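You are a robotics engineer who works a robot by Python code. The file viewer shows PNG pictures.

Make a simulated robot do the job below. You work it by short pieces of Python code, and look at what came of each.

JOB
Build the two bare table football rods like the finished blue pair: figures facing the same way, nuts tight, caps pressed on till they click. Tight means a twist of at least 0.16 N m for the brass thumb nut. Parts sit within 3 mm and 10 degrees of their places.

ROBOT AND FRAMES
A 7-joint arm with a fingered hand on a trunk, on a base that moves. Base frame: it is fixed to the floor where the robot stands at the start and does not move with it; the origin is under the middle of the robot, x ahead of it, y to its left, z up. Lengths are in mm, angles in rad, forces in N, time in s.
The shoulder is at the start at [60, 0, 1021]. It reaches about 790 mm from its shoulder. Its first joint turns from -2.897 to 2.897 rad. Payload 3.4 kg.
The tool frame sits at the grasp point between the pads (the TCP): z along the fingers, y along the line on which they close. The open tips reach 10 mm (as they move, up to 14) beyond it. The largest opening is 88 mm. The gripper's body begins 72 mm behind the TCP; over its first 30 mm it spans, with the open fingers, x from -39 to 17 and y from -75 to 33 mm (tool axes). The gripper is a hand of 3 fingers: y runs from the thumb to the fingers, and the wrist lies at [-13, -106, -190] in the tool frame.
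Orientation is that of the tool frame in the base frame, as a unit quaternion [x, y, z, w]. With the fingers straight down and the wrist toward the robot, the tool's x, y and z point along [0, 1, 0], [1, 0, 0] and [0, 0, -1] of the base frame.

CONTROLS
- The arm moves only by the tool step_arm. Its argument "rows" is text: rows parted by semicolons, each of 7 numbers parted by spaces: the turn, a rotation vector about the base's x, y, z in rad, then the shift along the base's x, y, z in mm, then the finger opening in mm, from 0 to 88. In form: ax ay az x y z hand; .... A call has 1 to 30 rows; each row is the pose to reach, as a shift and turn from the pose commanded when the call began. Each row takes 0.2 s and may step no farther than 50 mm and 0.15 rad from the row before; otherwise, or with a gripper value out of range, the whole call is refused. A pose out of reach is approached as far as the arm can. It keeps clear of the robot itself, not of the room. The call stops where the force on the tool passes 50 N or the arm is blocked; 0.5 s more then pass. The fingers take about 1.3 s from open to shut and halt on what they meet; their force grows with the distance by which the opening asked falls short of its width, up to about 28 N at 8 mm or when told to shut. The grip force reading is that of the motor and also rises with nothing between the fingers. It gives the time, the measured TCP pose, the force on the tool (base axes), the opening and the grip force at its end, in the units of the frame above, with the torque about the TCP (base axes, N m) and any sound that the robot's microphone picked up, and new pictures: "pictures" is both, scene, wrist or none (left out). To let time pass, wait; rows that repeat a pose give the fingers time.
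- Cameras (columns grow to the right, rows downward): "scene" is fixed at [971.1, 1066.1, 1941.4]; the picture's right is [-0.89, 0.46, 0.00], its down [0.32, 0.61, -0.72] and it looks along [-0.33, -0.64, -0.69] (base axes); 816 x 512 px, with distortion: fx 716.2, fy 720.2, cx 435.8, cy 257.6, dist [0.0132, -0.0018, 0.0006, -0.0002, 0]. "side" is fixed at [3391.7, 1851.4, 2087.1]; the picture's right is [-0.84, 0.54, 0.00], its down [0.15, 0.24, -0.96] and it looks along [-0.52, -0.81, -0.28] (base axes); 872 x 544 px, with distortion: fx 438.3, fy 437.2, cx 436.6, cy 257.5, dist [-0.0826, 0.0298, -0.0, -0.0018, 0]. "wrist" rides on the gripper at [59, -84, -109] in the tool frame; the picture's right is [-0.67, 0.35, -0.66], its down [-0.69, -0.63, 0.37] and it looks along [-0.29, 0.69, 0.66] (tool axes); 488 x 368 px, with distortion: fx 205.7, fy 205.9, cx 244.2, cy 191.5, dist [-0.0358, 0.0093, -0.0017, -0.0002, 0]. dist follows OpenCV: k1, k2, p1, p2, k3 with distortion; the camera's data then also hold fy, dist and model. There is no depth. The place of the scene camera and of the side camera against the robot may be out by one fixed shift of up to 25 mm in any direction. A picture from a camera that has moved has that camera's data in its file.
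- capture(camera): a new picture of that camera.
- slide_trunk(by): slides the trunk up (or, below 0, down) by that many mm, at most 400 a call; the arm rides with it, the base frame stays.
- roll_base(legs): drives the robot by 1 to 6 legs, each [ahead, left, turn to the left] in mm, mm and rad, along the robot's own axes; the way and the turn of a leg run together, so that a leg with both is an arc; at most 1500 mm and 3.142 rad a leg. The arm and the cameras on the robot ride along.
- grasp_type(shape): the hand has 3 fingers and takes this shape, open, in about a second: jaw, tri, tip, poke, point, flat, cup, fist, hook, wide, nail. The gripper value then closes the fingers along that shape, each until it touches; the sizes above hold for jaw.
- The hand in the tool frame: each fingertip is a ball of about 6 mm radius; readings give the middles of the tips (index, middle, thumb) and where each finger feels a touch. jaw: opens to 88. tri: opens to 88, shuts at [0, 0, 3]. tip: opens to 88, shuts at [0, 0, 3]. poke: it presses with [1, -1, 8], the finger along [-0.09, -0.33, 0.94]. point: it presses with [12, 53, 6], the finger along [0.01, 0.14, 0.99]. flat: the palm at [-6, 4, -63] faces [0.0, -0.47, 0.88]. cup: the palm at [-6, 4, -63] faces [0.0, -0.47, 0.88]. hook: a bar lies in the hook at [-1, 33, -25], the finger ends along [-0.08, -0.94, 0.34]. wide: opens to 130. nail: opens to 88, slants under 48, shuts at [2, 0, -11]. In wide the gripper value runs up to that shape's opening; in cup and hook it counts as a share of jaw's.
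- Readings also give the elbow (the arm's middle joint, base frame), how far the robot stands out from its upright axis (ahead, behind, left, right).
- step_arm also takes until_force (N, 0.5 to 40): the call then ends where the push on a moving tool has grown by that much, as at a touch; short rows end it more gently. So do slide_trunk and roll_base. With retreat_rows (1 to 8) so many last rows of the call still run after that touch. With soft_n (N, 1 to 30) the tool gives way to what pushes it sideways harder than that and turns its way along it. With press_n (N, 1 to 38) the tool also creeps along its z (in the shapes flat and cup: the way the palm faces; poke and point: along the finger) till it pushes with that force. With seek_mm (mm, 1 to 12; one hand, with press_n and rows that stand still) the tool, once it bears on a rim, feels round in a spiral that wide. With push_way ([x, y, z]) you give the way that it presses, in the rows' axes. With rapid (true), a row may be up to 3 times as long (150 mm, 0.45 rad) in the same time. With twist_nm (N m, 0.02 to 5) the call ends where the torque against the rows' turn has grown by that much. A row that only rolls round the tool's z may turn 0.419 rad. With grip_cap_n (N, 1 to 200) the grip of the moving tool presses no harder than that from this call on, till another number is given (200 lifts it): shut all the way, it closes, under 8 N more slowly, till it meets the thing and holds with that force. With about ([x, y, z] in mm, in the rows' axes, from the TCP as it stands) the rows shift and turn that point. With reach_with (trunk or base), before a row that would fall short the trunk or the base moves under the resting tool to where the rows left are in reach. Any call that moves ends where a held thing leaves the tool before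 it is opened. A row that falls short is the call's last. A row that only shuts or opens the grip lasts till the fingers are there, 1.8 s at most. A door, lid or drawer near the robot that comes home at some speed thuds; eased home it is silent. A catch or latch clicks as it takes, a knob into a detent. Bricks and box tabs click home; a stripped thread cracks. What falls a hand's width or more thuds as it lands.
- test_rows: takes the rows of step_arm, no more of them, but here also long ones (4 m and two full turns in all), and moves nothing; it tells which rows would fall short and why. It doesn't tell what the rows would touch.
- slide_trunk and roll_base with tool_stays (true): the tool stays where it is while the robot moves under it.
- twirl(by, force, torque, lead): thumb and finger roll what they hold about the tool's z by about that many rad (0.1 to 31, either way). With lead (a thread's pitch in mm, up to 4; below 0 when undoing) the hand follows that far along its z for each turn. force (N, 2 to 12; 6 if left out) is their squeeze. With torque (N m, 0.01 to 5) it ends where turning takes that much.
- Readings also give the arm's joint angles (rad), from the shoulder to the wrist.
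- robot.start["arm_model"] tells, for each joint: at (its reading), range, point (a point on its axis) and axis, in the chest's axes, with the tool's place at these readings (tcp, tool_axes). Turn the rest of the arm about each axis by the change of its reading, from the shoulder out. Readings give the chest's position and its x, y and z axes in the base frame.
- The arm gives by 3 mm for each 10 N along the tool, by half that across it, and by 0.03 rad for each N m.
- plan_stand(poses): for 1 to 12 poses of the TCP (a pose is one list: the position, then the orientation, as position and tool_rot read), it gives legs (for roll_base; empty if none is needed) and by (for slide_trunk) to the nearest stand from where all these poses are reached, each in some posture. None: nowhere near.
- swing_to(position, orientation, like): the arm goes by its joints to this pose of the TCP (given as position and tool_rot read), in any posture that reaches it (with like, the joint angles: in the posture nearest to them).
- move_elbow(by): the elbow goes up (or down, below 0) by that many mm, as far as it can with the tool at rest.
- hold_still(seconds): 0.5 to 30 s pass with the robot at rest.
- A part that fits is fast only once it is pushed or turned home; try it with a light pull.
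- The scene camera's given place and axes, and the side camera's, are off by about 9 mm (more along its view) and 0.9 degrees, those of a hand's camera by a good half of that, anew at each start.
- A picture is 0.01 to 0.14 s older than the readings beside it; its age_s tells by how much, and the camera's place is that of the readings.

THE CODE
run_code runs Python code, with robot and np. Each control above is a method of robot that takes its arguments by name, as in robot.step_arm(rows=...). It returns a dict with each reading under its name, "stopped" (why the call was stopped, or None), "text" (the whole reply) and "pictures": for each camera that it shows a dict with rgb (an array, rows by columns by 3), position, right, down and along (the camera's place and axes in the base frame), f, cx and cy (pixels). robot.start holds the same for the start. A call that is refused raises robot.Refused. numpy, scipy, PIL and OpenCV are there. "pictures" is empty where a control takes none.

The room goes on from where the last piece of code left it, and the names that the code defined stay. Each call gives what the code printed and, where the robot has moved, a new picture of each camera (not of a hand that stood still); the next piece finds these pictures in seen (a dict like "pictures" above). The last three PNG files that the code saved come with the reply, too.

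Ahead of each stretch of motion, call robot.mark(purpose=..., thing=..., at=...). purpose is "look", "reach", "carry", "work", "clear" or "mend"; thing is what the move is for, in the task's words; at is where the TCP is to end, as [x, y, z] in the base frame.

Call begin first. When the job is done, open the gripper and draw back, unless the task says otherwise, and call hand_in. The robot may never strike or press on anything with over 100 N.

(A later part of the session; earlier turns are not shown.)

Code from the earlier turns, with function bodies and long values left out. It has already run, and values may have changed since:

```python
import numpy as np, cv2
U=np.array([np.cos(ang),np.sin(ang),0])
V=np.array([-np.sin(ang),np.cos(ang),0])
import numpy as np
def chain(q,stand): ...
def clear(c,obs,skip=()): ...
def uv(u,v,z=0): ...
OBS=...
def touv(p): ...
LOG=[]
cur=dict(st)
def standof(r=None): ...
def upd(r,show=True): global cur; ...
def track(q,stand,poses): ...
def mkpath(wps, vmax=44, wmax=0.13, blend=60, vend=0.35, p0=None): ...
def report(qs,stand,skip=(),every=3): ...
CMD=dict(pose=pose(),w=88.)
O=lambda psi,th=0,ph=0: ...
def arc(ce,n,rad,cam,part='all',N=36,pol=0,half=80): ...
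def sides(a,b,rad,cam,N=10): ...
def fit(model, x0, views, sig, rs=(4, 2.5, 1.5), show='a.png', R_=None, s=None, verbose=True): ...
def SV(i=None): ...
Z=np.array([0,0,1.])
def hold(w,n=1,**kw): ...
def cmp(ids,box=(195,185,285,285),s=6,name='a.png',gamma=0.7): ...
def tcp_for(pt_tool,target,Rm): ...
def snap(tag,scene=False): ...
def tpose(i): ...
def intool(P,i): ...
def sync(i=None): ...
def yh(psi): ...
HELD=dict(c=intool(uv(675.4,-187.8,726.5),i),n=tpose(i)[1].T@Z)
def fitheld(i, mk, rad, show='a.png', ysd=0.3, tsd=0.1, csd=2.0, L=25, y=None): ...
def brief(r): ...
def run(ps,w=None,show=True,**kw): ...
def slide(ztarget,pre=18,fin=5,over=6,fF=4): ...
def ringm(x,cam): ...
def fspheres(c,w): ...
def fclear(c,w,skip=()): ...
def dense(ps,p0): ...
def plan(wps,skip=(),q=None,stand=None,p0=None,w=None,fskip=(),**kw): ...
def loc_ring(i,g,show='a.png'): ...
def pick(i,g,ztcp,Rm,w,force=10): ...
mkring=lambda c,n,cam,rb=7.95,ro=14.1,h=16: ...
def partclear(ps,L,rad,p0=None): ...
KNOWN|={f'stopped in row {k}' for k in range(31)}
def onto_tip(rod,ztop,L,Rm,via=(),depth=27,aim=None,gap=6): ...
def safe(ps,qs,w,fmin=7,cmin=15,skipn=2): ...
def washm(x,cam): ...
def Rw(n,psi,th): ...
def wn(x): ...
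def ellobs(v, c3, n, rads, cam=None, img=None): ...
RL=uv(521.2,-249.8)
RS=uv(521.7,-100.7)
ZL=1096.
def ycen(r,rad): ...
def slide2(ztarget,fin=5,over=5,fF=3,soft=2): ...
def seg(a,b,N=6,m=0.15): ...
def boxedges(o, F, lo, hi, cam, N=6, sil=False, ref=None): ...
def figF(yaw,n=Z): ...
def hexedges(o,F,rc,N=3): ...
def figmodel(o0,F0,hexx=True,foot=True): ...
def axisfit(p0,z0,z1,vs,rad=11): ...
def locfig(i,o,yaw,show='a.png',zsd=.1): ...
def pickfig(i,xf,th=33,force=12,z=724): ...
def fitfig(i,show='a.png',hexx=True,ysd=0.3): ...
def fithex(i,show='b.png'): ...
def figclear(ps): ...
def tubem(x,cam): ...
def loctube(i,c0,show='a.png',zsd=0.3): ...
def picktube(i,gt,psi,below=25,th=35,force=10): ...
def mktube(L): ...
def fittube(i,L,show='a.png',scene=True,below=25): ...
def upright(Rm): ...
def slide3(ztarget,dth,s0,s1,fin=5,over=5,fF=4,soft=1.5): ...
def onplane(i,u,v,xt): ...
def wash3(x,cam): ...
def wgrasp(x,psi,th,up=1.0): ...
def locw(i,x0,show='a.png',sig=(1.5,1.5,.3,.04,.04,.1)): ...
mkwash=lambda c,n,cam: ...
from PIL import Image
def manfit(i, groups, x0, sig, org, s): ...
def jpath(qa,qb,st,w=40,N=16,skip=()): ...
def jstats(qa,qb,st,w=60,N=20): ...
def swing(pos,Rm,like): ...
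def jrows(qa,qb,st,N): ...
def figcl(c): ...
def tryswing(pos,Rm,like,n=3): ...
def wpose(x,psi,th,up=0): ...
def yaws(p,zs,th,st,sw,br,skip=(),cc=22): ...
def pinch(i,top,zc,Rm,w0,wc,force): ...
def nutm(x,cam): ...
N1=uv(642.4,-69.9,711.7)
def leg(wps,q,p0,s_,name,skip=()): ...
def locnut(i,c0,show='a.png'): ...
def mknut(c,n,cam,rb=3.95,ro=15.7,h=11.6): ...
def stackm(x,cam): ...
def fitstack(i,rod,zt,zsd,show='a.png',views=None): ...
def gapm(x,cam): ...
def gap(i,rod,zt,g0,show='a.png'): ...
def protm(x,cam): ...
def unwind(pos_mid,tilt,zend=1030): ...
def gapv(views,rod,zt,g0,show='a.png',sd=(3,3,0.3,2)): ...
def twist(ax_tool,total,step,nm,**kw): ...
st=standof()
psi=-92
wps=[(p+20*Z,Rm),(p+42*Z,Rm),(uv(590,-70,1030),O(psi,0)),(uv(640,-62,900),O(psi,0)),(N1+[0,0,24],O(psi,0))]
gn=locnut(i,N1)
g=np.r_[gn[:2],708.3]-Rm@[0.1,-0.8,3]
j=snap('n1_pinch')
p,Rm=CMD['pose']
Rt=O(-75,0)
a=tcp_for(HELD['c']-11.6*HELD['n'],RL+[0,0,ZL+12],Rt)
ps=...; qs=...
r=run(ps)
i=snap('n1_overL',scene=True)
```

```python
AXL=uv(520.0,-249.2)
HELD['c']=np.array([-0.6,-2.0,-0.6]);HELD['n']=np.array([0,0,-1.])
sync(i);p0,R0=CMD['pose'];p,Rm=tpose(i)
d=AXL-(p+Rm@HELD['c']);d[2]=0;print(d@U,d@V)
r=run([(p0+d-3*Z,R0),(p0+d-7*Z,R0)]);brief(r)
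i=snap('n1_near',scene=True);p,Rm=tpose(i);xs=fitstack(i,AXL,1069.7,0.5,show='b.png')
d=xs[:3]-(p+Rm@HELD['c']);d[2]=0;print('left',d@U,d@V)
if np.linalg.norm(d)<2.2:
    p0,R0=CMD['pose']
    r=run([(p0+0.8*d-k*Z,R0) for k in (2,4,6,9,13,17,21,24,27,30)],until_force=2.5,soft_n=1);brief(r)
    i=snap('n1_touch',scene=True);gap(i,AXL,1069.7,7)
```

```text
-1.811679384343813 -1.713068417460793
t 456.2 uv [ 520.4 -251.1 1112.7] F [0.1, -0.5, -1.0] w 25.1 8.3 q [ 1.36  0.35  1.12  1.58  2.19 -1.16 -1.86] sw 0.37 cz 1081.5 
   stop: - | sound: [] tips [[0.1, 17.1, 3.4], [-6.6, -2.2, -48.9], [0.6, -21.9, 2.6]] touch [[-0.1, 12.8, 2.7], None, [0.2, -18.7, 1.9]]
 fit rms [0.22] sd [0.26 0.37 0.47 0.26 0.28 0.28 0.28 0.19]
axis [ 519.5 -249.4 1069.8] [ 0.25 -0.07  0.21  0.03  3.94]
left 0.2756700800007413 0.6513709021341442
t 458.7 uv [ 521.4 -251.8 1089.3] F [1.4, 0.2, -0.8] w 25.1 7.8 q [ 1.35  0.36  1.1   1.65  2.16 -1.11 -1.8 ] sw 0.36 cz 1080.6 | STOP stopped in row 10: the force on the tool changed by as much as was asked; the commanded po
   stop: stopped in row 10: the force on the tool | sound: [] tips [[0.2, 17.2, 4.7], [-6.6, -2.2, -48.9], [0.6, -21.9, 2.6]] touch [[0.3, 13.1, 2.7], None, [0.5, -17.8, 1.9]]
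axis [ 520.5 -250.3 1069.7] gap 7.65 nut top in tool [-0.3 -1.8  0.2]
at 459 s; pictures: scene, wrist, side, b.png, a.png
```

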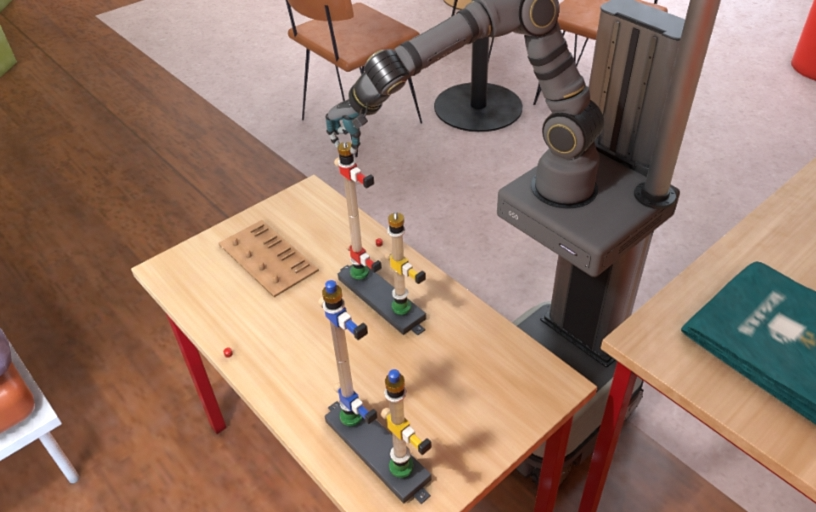

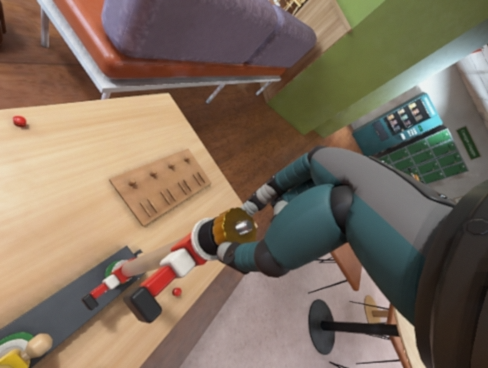

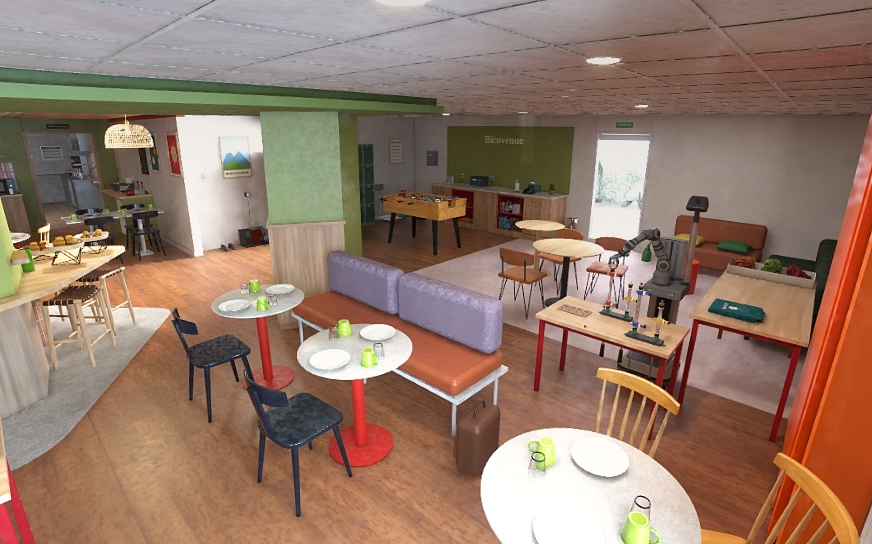

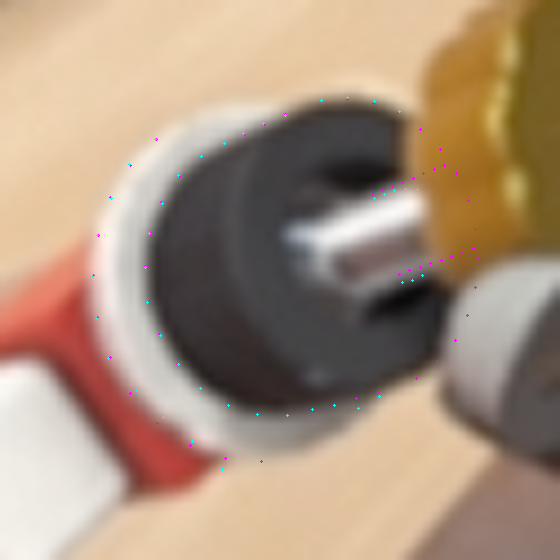

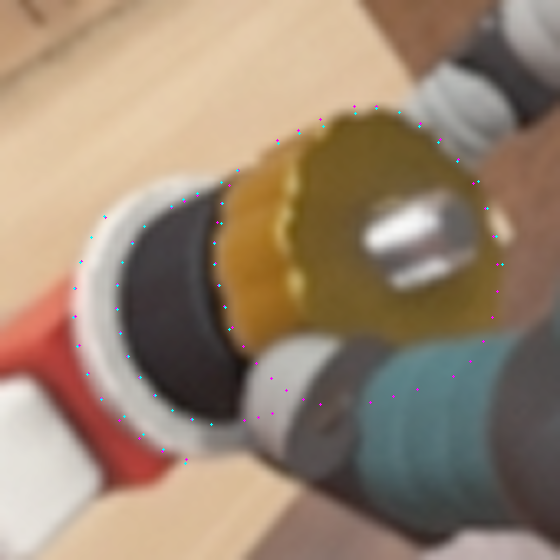

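```python
robot.mark(purpose='work',thing='brass thumb nut',at=[float(x) for x in RL+[0,0,1081]])
r=robot.twirl(by=18.5,force=6,lead=2.2);print({k:r[k] for k in r if k not in KNOWN or k in('stopped','sound','wrist_torque')});upd(r);sync()
i=snap('n1_tw1',scene=True);gap(i,AXL,1069.7,2.5)
```

```text
{'stopped': None, 'wrist_torque': [0.0, 0.02, 0.0], 'fingers rolled': 18.466, 'strokes': 29}
t 516.0 stop None uv [ 520.1 -250.7 1081.9] F [-0.4, 0.6, -0.3] w 29.1 0.1 q [ 1.35  0.37  1.09  1.66  2.15 -1.1  -1.78] sw 0.37 cz 1080.7
axis [ 519.9 -249.6 1069.7] gap 2.4 nut top in tool [-0.4 -2.1 -1.4]
at 516 s; pictures: scene, wrist, side, a.png
```

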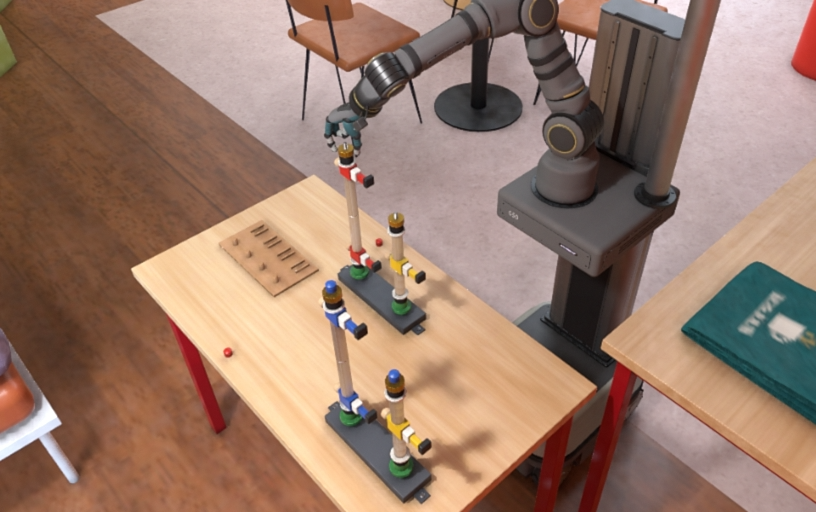

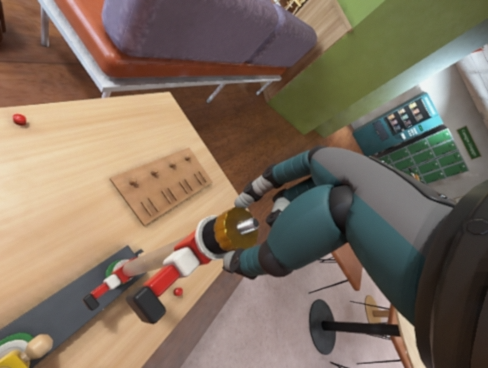

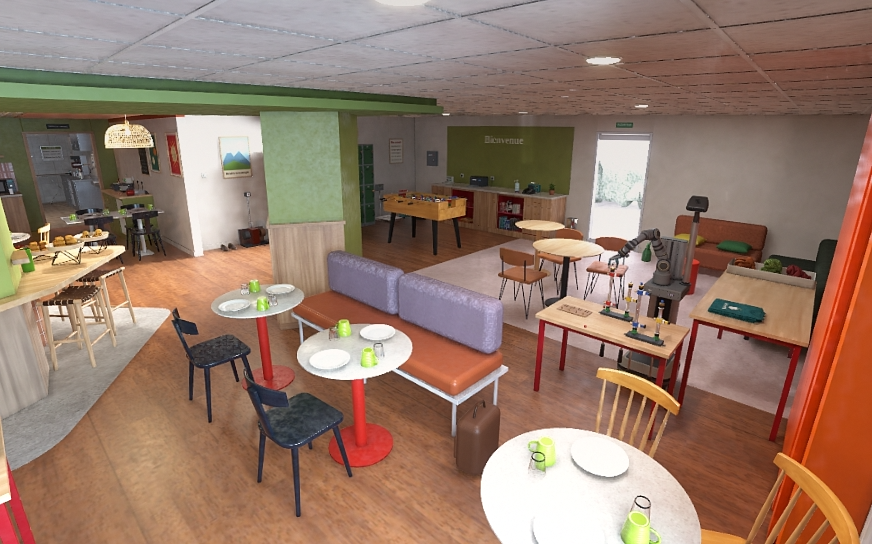

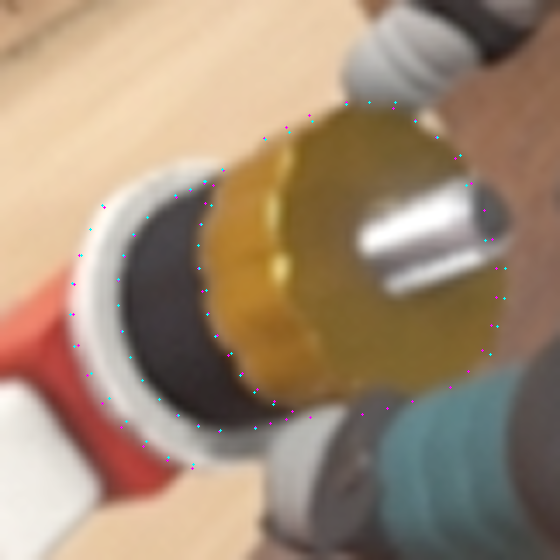

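```python
r=robot.twirl(by=5,force=6,lead=2.2);print({k:r[k] for k in r if k not in KNOWN or k in('stopped','sound','wrist_torque','fingertips')});upd(r);sync()
i=snap('n1_tw2',scene=True);gap(i,AXL,1069.7,1.8)
```

```text
{'stopped': None, 'wrist_torque': [0.0, 0.02, 0.02], 'fingertips': [[0.0, 23.7, 4.5], [-7.6, -3.0, -40.0], [0.3, -24.2, 1.9]], 'fingers rolled': 4.992, 'strokes': 8}
t 564.3 stop None uv [ 519.8 -247.5 1079.1] F [-0.1, -0.1, 0.1] w 36.3 0.0 q [ 1.16  0.35  0.91  1.62  2.18 -1.18 -1.63] sw 0.3 cz 1080.7
axis [ 520.3 -250.8 1069.8] gap 2.66 nut top in tool [ 0.9  2.7 -4.4]
at 564 s; pictures: scene, wrist, side, a.png
```

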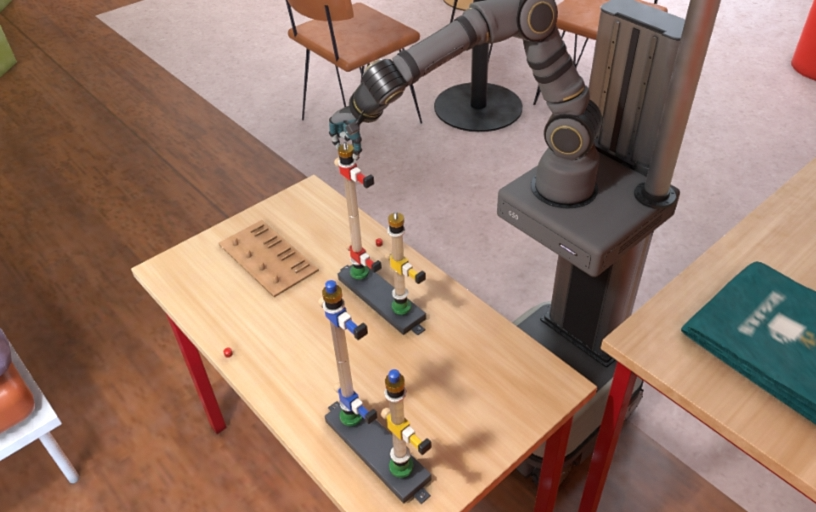

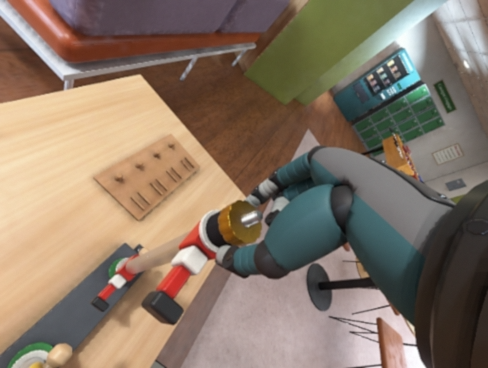

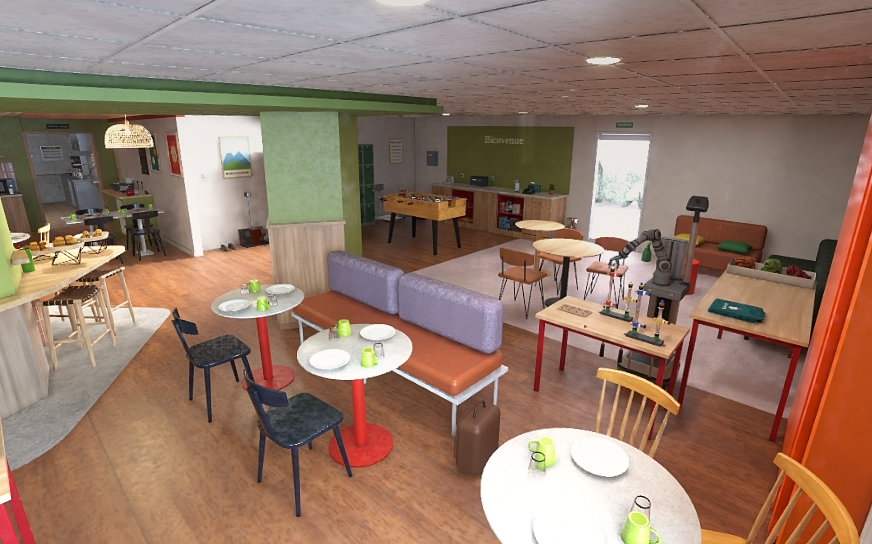

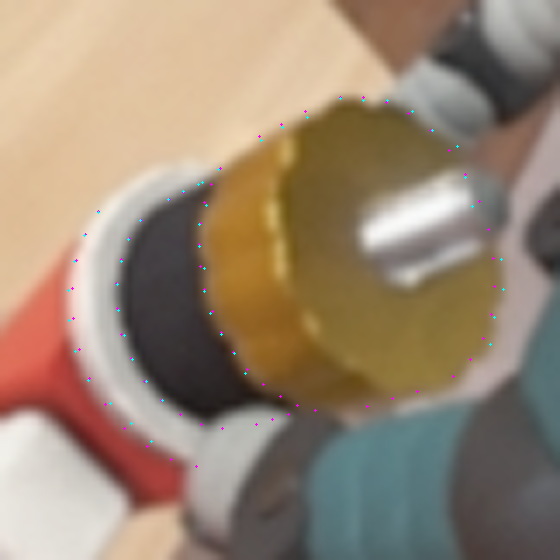

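```python
print(r['text'][-300:])
sync(i);p0,R0=CMD['pose'];psi0=np.degrees(np.arctan2(R0[:,1]@V,R0[:,1]@U));print(psi0,R0[:,2].round(3))
R1=O(psi0,0);g=uv(520.3,-250.5)+1.5*yh(psi0)+(p0[2]+1.0)*Z
ps2=[(g,O(s,0)) for s in np.arange(psi0,psi0-42,-5)];qs=track(np.array(cur['joint angles']),standof(),ps2);report(qs,standof(),('L','Lbump','Lwash'))
r=run([(g,R1)],w=36);brief(r)
r=hold(0,grip_cap_n=20);brief(r);print('T',r['wrist_torque'])
j=snap('L_grip20',scene=True);gap(j,AXL,1069.7,2.4)
```

```text
9.3, 1315.9]
trunk travel left (down, up): [-555.0, 35.0]
robot x, y, heading: [60.8, 37.5, 0.267]
stands out: [519.0, 265.0, 275.0, 307.0]
chest position: [59.0, 34.5, 1080.7]
chest axes: [[0.9636, 0.2674, 0.0003], [-0.2674, 0.9636, -0.0002], [-0.0004, 0.0001, 1.0]]
fingers rolled: 4.992
strokes: 8
-84.83421353271488 [ 0.01   0.002 -1.   ]
 rows 9 minclear (89, 'Lfig2', 'hand') at 0 jm 0.26 at 8 min|q6| 1.19 end q [ 0.82  0.65  0.73  1.18  2.14 -1.75 -1.13] sw 0.45 maxdq 0.08
t 565.0 uv [ 520.8 -251.1 1079.9] F [0.4, -0.8, 0.6] w 36.3 0.0 q [ 1.14  0.38  0.9   1.6   2.17 -1.2  -1.64] sw 0.32 cz 1080.7 
   stop: - | sound: [] tips [[0.0, 23.7, 4.5], [-7.6, -3.0, -40.0], [0.3, -24.2, 1.9]] touch None
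t 566.4 uv [ 521.  -251.1 1079.8] F [0.6, -0.6, -0.1] w 22.2 19.7 q [ 1.14  0.37  0.9   1.6   2.17 -1.2  -1.64] sw 0.32 cz 1080.7 
   stop: - | sound: [] tips [[0.3, 16.2, 3.5], [-6.6, -3.5, -44.6], [0.0, -20.9, 2.7]] touch [[-0.1, 14.0, 3.3], None, [-0.5, -17.0, 2.6]]
T [0.04, -0.02, 0.0]
axis [ 520.4 -250.3 1069.7] gap 2.63 nut top in tool [-0.6 -1.4 -3.7]
at 566 s; pictures: scene, wrist, side, a.png
```

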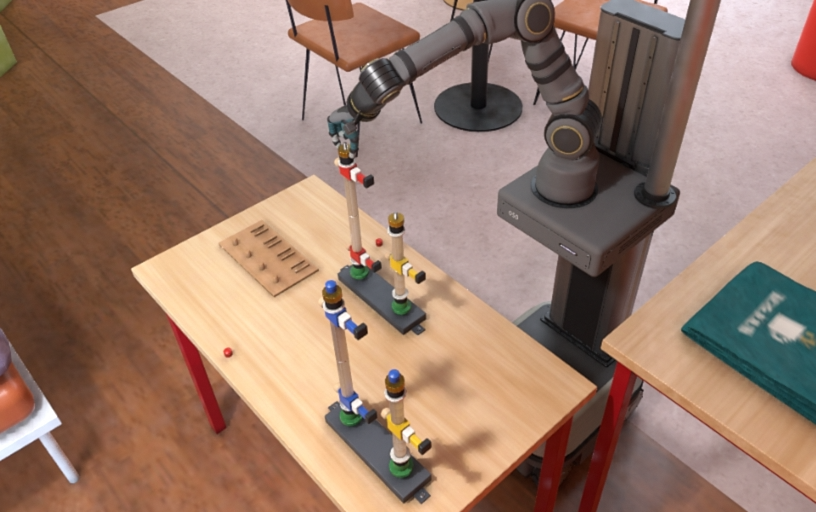

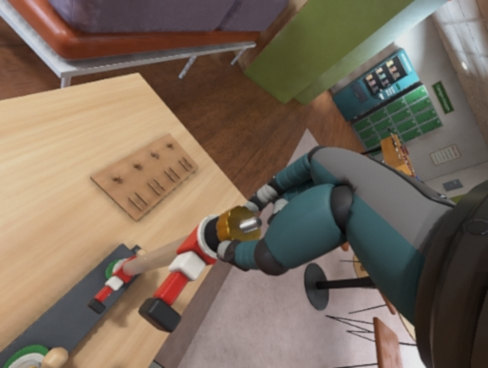

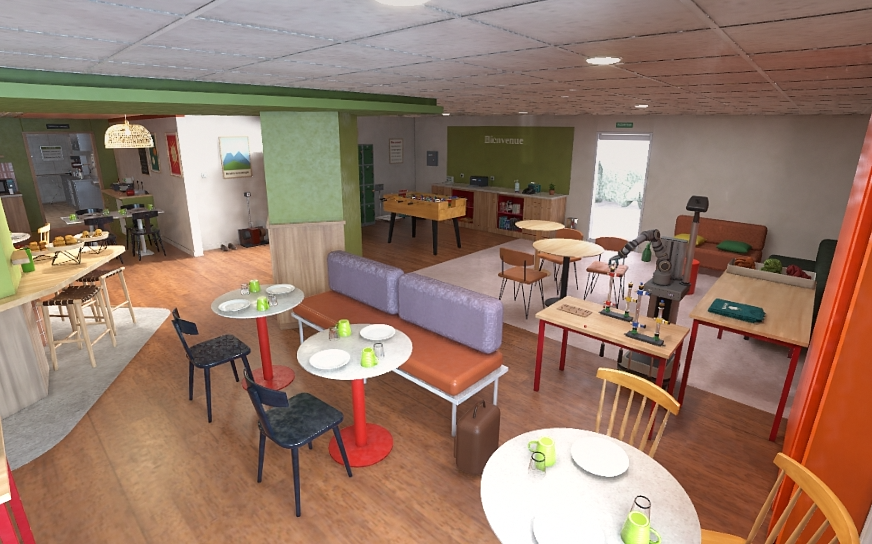

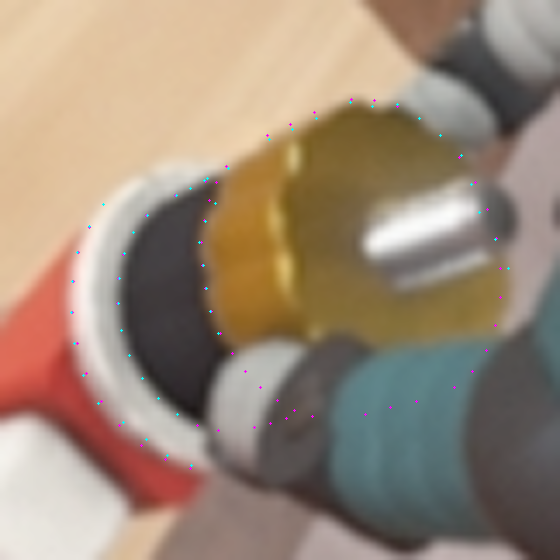

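```python
r=twist(np.array([-0.3,-1.4,0]),0.72,0.04,0.19)
i=snap('L_twist1',scene=True);cmp([j,i],name='b.png');gap(i,AXL,1069.7,2.4)
r=robot.hold_still(seconds=0.5);upd(r,False);print(r['wrist_torque'],r.get('sound'))
```

```text
t 569.0 uv [ 521.  -251.4 1079.9] F [-0.4, 0.6, 0.1] w 20.9 19.6 q [ 1.01  0.46  0.83  1.48  2.14 -1.4  -1.44] sw 0.37 cz 1080.7 | STOP stopped in row 8: the torque grew by the amount asked; the commanded pose is now the measu
   stop: stopped in row 8: the torque grew by the | sound: [] tips [[0.1, 16.3, 3.2], [-7.0, -1.3, -48.2], [-3.5, -20.2, 2.8]] touch [[-0.6, 14.6, 1.9], None, [-2.2, -17.5, 2.5]]
turned 0.246 T [-0.02, 0.02, 0.21] F [-0.4, 0.6, 0.1] | stopped in row 8: the torque grew by the amount asked; the commanded pose is now the measured one
axis [ 520.5 -249.6 1069.7] gap 2.79 nut top in tool [-0.8 -2.  -4.2]
[0.0, 0.0, 0.08] None
at 570 s; pictures: scene, wrist, side, b.png, a.png
```

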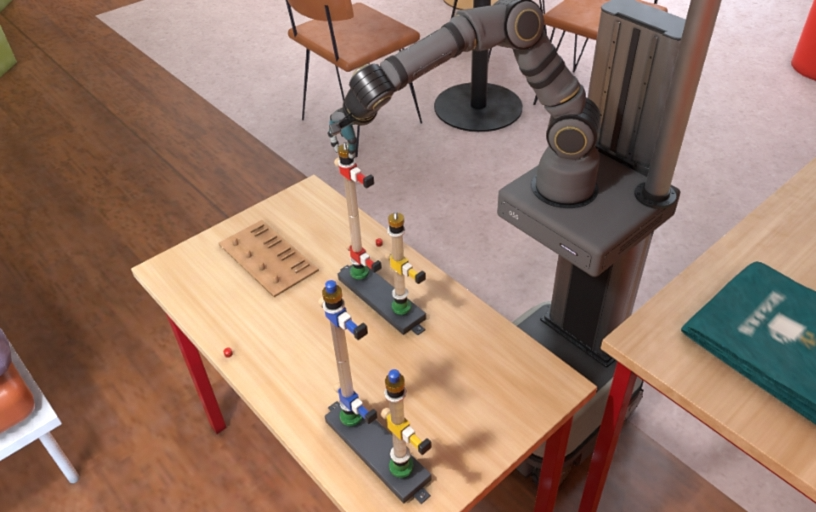

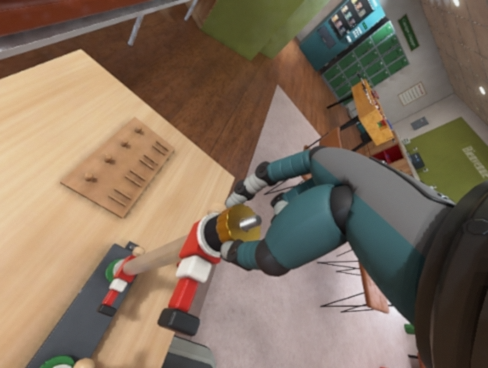

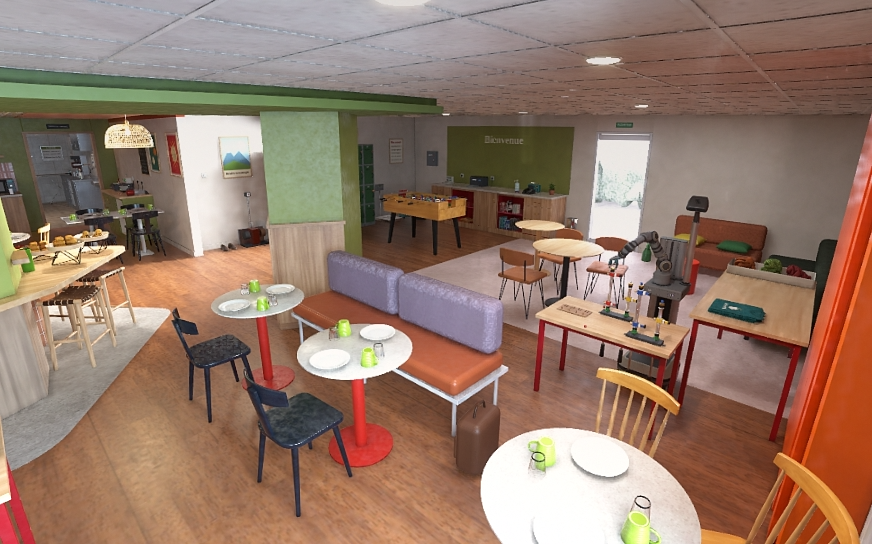

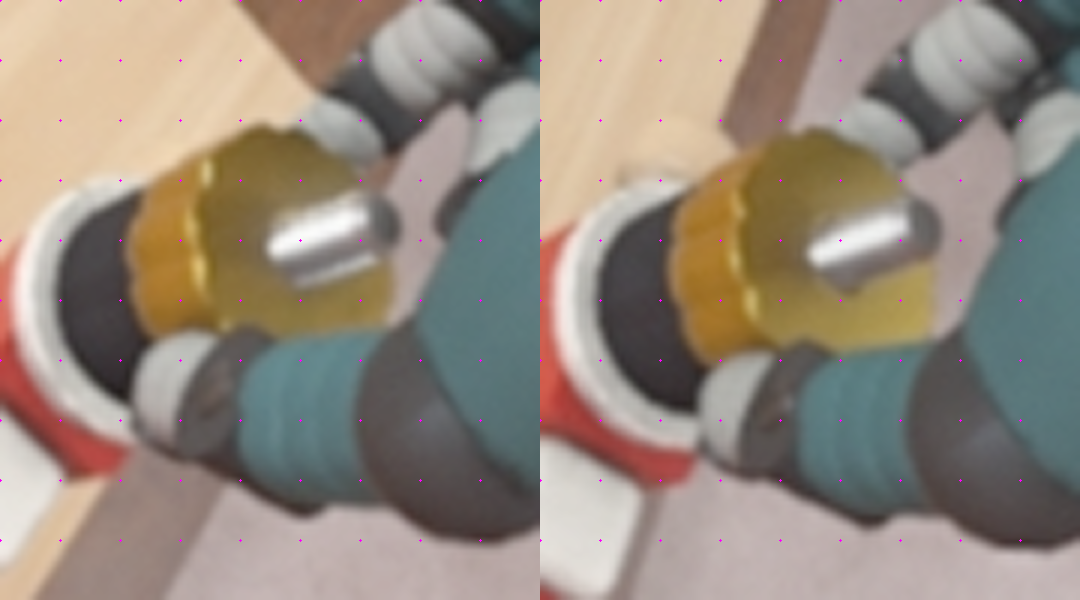

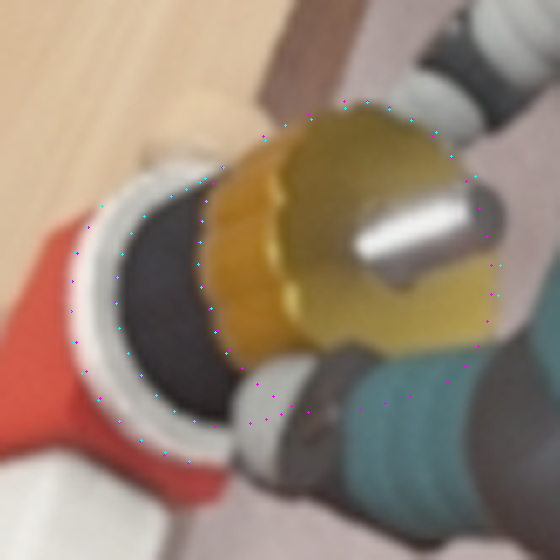

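```python
print(cur['fingertips'],cur.get('touch'),cur['width'],cur['finger_force'])
i=snap('L_after',scene=True)
FL=uv(784,49)
def gapm2(x,cam):
    c=x[:3];t=c+Z*x[3]
    return [arc(c-Z*16,Z,14.1,cam,'near',N=24,half=60),arc(t-Z*11.6,Z,15.7,cam,'near',N=30,half=55)]+sides(c-Z*9,c-Z*15,14.1,cam,N=3)
for nm,k,rod,zt in (('L',i,RL,1067.5),('FL',i,FL,1067.5),('S',i,RS,978),('FS',i,uv(784,198),978)):
    x,_=fit(gapm2,np.r_[rod[:2],zt,13.2],[SV(k)],[3,3,.3,2],show={'L':'a.png','FL':'b.png'}.get(nm,'d.png'),rs=(2,1.5,1.2),verbose=False);print(nm,touv(x[:3]),'gap',round(x[3]-11.6,2))
```

```text
[[12.3, 13.4, 3.5], [-7.0, -1.3, -48.2], [-2.5, -19.4, 1.7]] [[9.1, 11.0, 3.4], None, [-1.5, -16.3, 1.7]] 26.0 20.4
L [ 519.5 -253.5 1067.6] gap 2.31
FL [ 782.1   44.3 1067.5] gap 0.81
S [ 520.4 -103.3  978. ] gap 1.59
FS [783.5 195.4 978. ] gap 0.81
at 570 s; pictures: a.png, b.png, d.png
```

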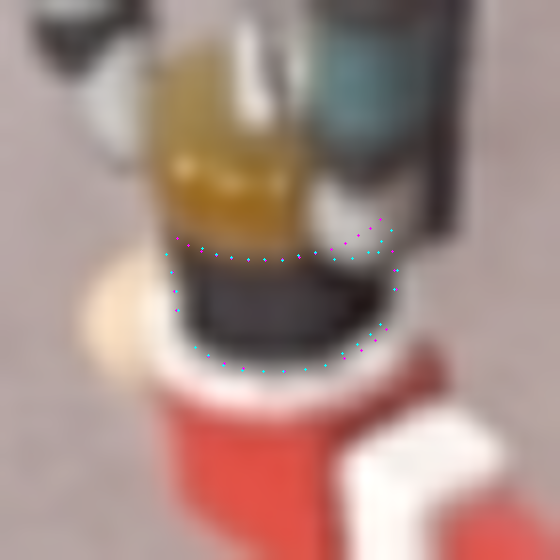

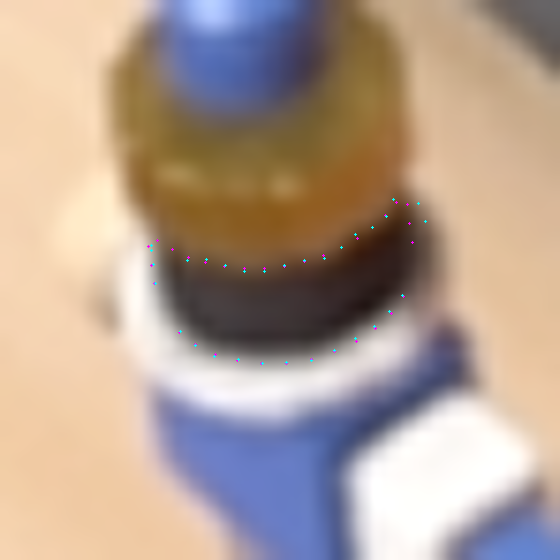

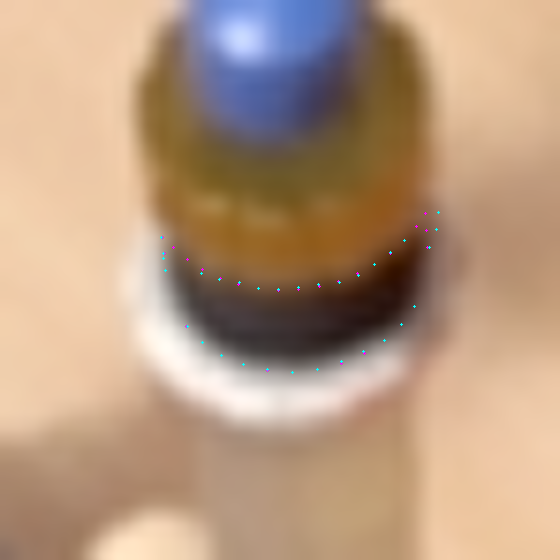

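```python
sync(i);p0,R0=CMD['pose'];psi0=np.degrees(np.arctan2(R0[:,1]@V,R0[:,1]@U));print(psi0)
AXL=uv(520.3,-250.0)
robot.mark(purpose='mend',thing='brass thumb nut',at=[float(x) for x in RL+[0,0,1080]])
r=hold(44);brief(r)
Rg=O(-68,0);g=AXL-Rg@[-1.3,-0.7,0]+1079.8*Z
ps,qs=plan([(p0+14*Z,R0),(g+32*Z,Rg)],w=44,blend=6);safe(ps,qs,44,fmin=5)
r=run(ps,w=44)
upd(robot.grasp_type(shape='jaw'));CMD['w']=88
i=snap('L_jaw_hover',scene=True);x=gap(i,AXL,1069.7,2.4)
x,_=fit(gapm2,np.r_[RL[:2],1067.5,13.2],[SV(i)],[3,3,.3,2],show='b.png',rs=(2,1.5,1.2),verbose=False);print(touv(x[:3]),'gap',round(x[3]-11.6,2))
```

```text
-99.11601381592418
t 571.0 uv [ 520.8 -251.  1080.7] F [-0.8, 0.3, 0.8] w 44.3 0.1 q [ 1.01  0.46  0.83  1.47  2.14 -1.4  -1.43] sw 0.37 cz 1081.6 
   stop: - | sound: [] tips [[-0.6, 27.3, 4.5], [-7.3, -4.0, -40.8], [0.1, -28.9, 2.6]] touch None
 rows 6 minclear (52, 'L', 'hand') at 0 jm 0.52 at 5 min|q6| 1.01 end q [ 1.33  0.25  1.    1.63  2.34 -1.01 -2.03] sw 0.25 maxdq 0.14
   fingers (12, 'L') at 0 [13, 14, 15, 17, 19, 19]
t 572.7 uv [ 522.8 -251.2 1111.7] F [-0.4, -0.3, 0.2] w 44.1 0.1 q [ 1.3   0.26  0.98  1.62  2.33 -1.02 -2.02] sw 0.25 cz 1081.6 
t 573.6 stop None uv [ 522.8 -251.2 1111.7] F [0.3, 0.2, -0.4] w 79.6 0.1 q [ 1.3   0.26  0.98  1.62  2.33 -1.02 -2.02] sw 0.25 cz 1081.6
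axis [ 520.2 -250.4 1069.8] gap 2.38 nut top in tool [-2.  -2.2 28. ]
[ 519.5 -253.8 1067.6] gap 2.56
at 574 s; pictures: scene, wrist, side, a.png, b.png
```

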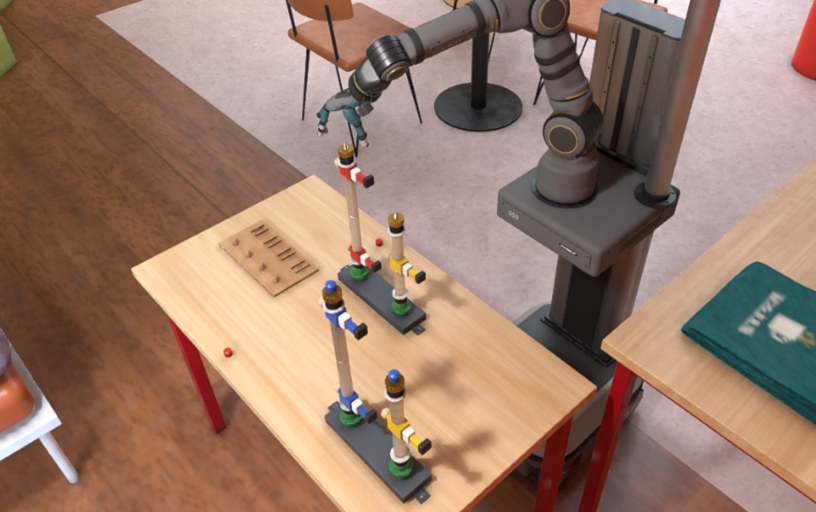

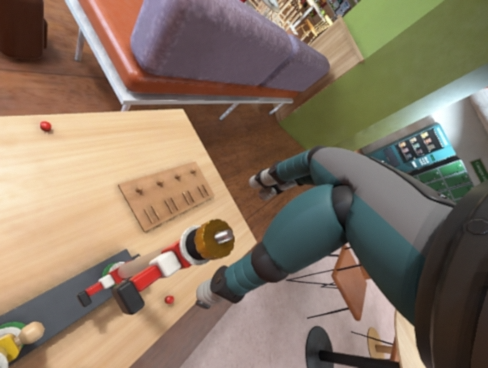

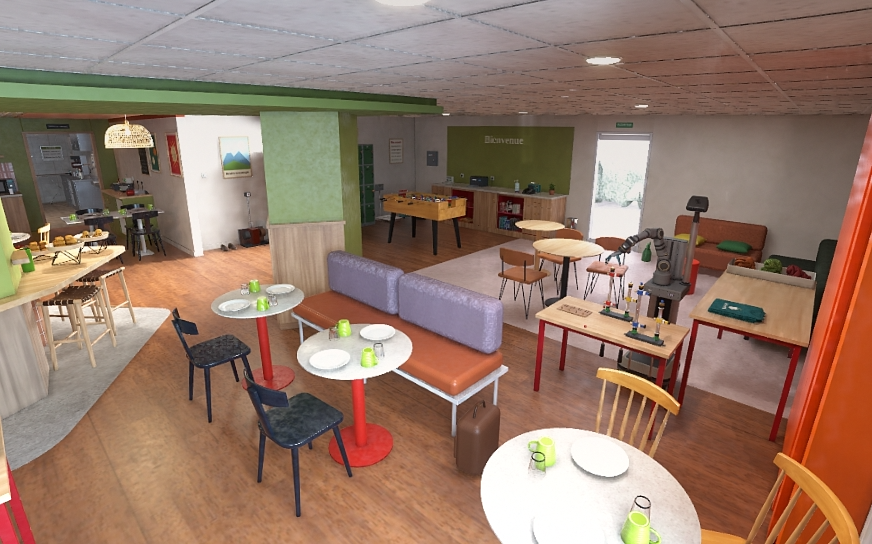

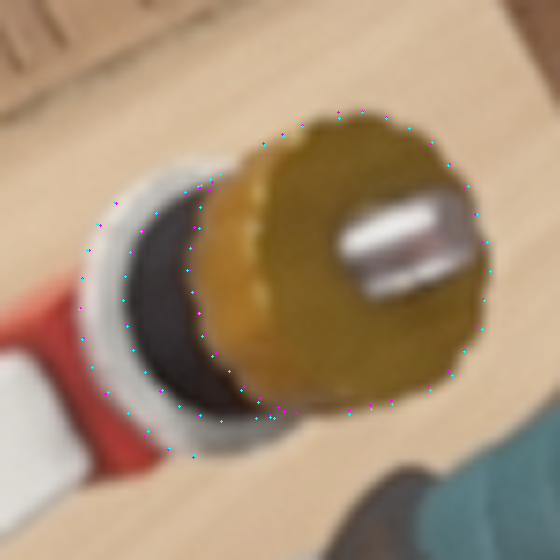

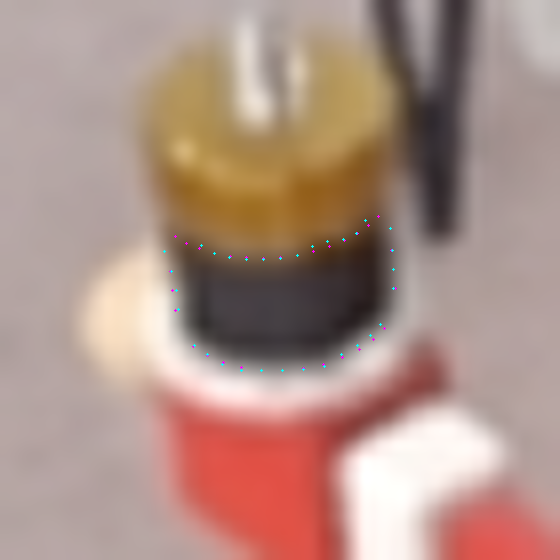

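```python
sync(i);g=np.r_[x[:2],0]-Rg@[-1.3,-0.7,0]+1080.0*Z
r=run(mkpath([(g,Rg)],vmax=11,p0=CMD['pose']),w=44);brief(r)
r=hold(0,grip_cap_n=24)
if r['finger_force']<18:r=hold(0)
brief(r);print('T',r['wrist_torque'])
j=snap('L_jaw_grip',scene=True)
robot.mark(purpose='work',thing='brass thumb nut',at=[float(x) for x in RL+[0,0,1080]])
r=twist(np.array([-1.3,-0.7,0]),0.9,0.03,0.23)
i=snap('L_twist2',scene=True);cmp([j,i],name='b.png')
r=robot.hold_still(seconds=0.5);upd(r,False);print(r['wrist_torque'],r.get('sound'),r['fingertips'])
```

```text
t 575.3 uv [ 520.6 -254.  1080.6] F [-0.1, 1.1, 0.2] w 43.5 0.0 q [ 1.31  0.28  0.96  1.7   2.29 -0.94 -1.98] sw 0.26 cz 1081.6 
   stop: - | sound: [] tips [[5.3, 28.4, 4.2], [-9.2, 28.0, 2.7], [-0.3, -27.9, 2.3]] touch None
t 577.9 uv [ 520.8 -253.  1079. ] F [2.3, -2.3, 2.4] w 19.8 24.3 q [ 1.3   0.29  0.96  1.7   2.29 -0.94 -1.97] sw 0.26 cz 1080.5 
   stop: - | sound: [] tips [[-0.1, 12.9, 2.8], [-10.6, 12.1, 2.6], [-1.2, -22.7, 1.6]] touch [[-0.6, 11.9, 3.2], [-8.4, 8.7, 3.2], [-0.8, -19.2, 2.1]]
T [-0.03, -0.01, 0.11]
t 586.9 uv [ 515.9 -252.1 1079.3] F [-12.9, 0.2, -1.0] w 14.6 23.8 q [ 0.85  0.59  0.72  1.26  2.16 -1.66 -1.2 ] sw 0.41 cz 1081.3 
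   stop: - | sound: [] tips [[9.3, 12.4, 4.3], [-9.0, 9.6, 2.4], [-11.2, -17.8, 0.5]] touch [[7.0, 10.0, 4.0], [-7.2, 6.7, 2.2], [-8.2, -15.7, 0.5]]
turned 0.901 T [-0.08, -0.03, 0.09] F [-12.9, 0.2, -1.0] | None
[-0.07, 0.01, 0.13] None [[8.4, 11.9, 2.6], [-9.2, 8.7, 1.4], [-10.2, -17.9, 0.6]]
at 587 s; pictures: scene, wrist, side, b.png
```

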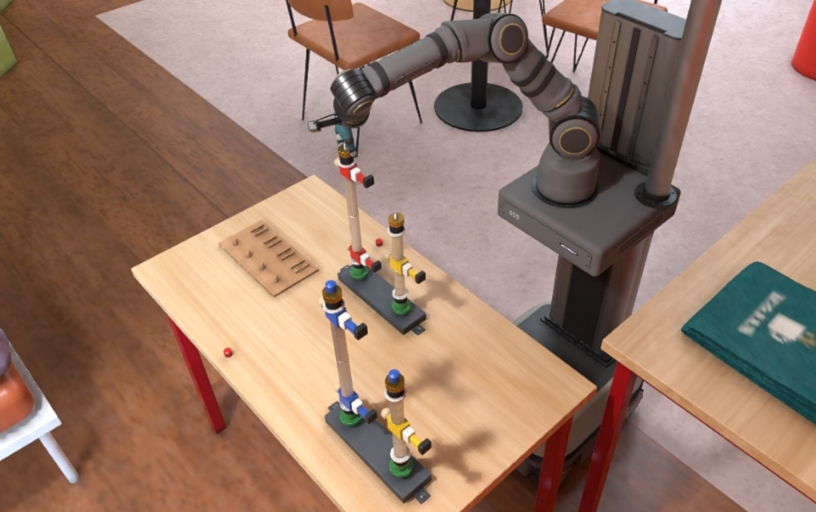

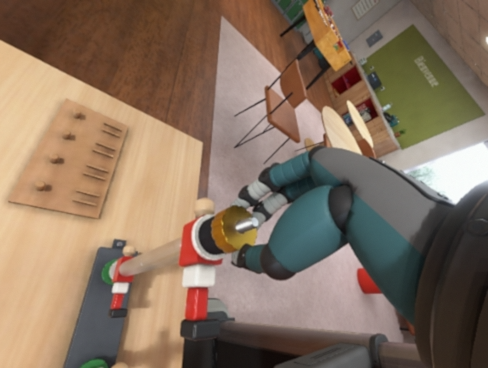

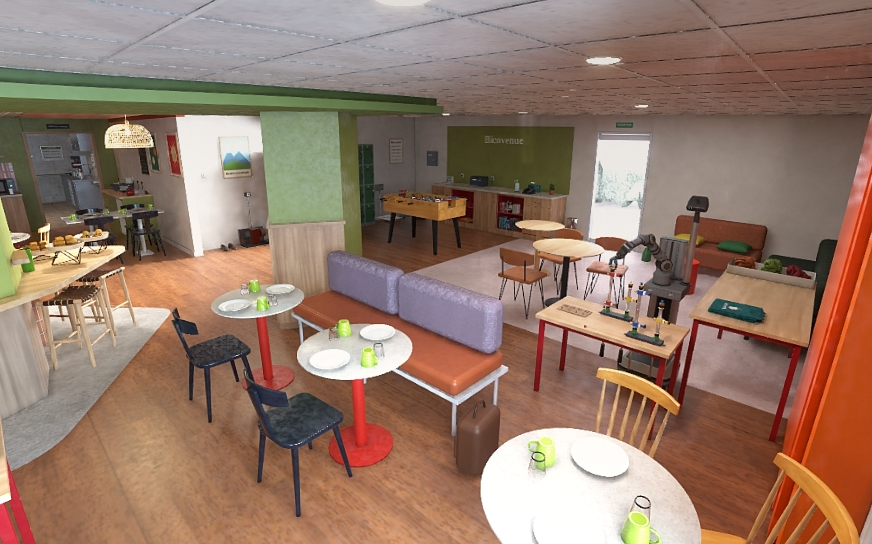

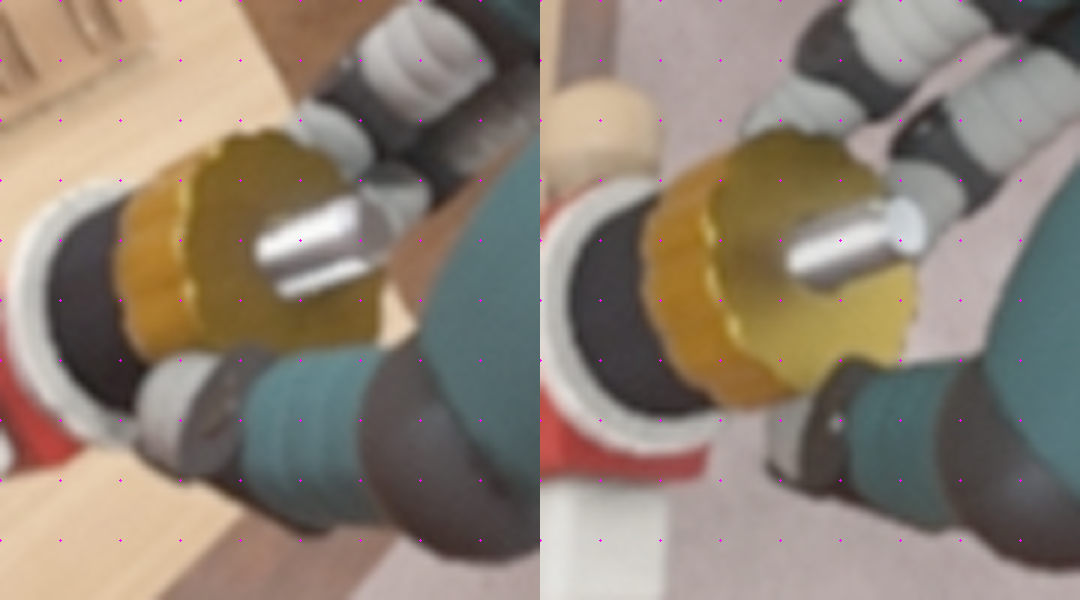

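```python
import time
tags={l.get('tag'):i for i,l in enumerate(LOG)}
ims=[]
for i in [127,128,129,130,131,132,133]:
    a=LOG[i]['w']['rgb'][130:330,150:350]
    t=cv2.resize(((a/255.)**0.8*255).astype(np.uint8),None,fx=2,fy=2,interpolation=cv2.INTER_CUBIC).copy()
    cv2.putText(t,LOG[i]['tag'],(5,20),cv2.FONT_HERSHEY_SIMPLEX,0.6,(255,255,0),2);ims.append(t)
    print(i,LOG[i]['tag'],LOG[i].keys(),touv(tpose(i)[0]),LOG[i]['r']['wrist_torque'],LOG[i]['r']['fingertips'])
ims.append(np.zeros_like(ims[0]))
Image.fromarray(np.vstack([np.hstack(ims[:4]),np.hstack(ims[4:])])).save('a.png')
r=robot.capture(camera='scene');Image.fromarray(r['pictures']['scene']['rgb']).save('b.png')
```

```text
127 n1_tw2 dict_keys(['tag', 'w', 'r', 's', 'w0']) [ 519.2 -248.2 1079.7] [0.0, 0.02, 0.02] [[0.0, 23.7, 4.5], [-7.6, -3.0, -40.0], [0.3, -24.2, 1.9]]
128 L_grip20 dict_keys(['tag', 'w', 'r', 's', 'w0']) [ 521.1 -251.6 1080.3] [0.04, -0.02, 0.0] [[0.3, 16.2, 3.5], [-6.6, -3.5, -44.6], [0.0, -20.9, 2.7]]
129 L_twist1 dict_keys(['tag', 'w', 'r', 's', 'w0']) [ 520.9 -251.8 1079.9] [-0.02, 0.02, 0.21] [[0.1, 16.3, 3.2], [-7.0, -1.3, -48.2], [-3.5, -20.2, 2.8]]
130 L_after dict_keys(['tag', 'w', 'r', 's', 'w0']) [ 520.2 -250.8 1080.4] [0.0, 0.0, 0.08] [[12.3, 13.4, 3.5], [-7.0, -1.3, -48.2], [-2.5, -19.4, 1.7]]
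131 L_jaw_hover dict_keys(['tag', 'w', 'r', 's', 'w0']) [ 522.9 -251.5 1111.7] [0.0, 0.0, -0.03] [[5.4, 48.8, 1.8], [-8.6, 45.3, 3.9], [-0.2, -49.5, 1.6]]
132 L_jaw_grip dict_keys(['tag', 'w', 'r', 's', 'w0']) [ 520.9 -253.8 1079.1] [-0.03, -0.01, 0.11] [[-0.1, 12.9, 2.8], [-10.6, 12.1, 2.6], [-1.2, -22.7, 1.6]]
133 L_twist2 dict_keys(['tag', 'w', 'r', 's', 'w0']) [ 515.7 -253.6 1079.5] [-0.08, -0.03, 0.09] [[9.3, 12.4, 4.3], [-9.0, 9.6, 2.4], [-11.2, -17.8, 0.5]]
at 587 s; pictures: a.png, b.png
```

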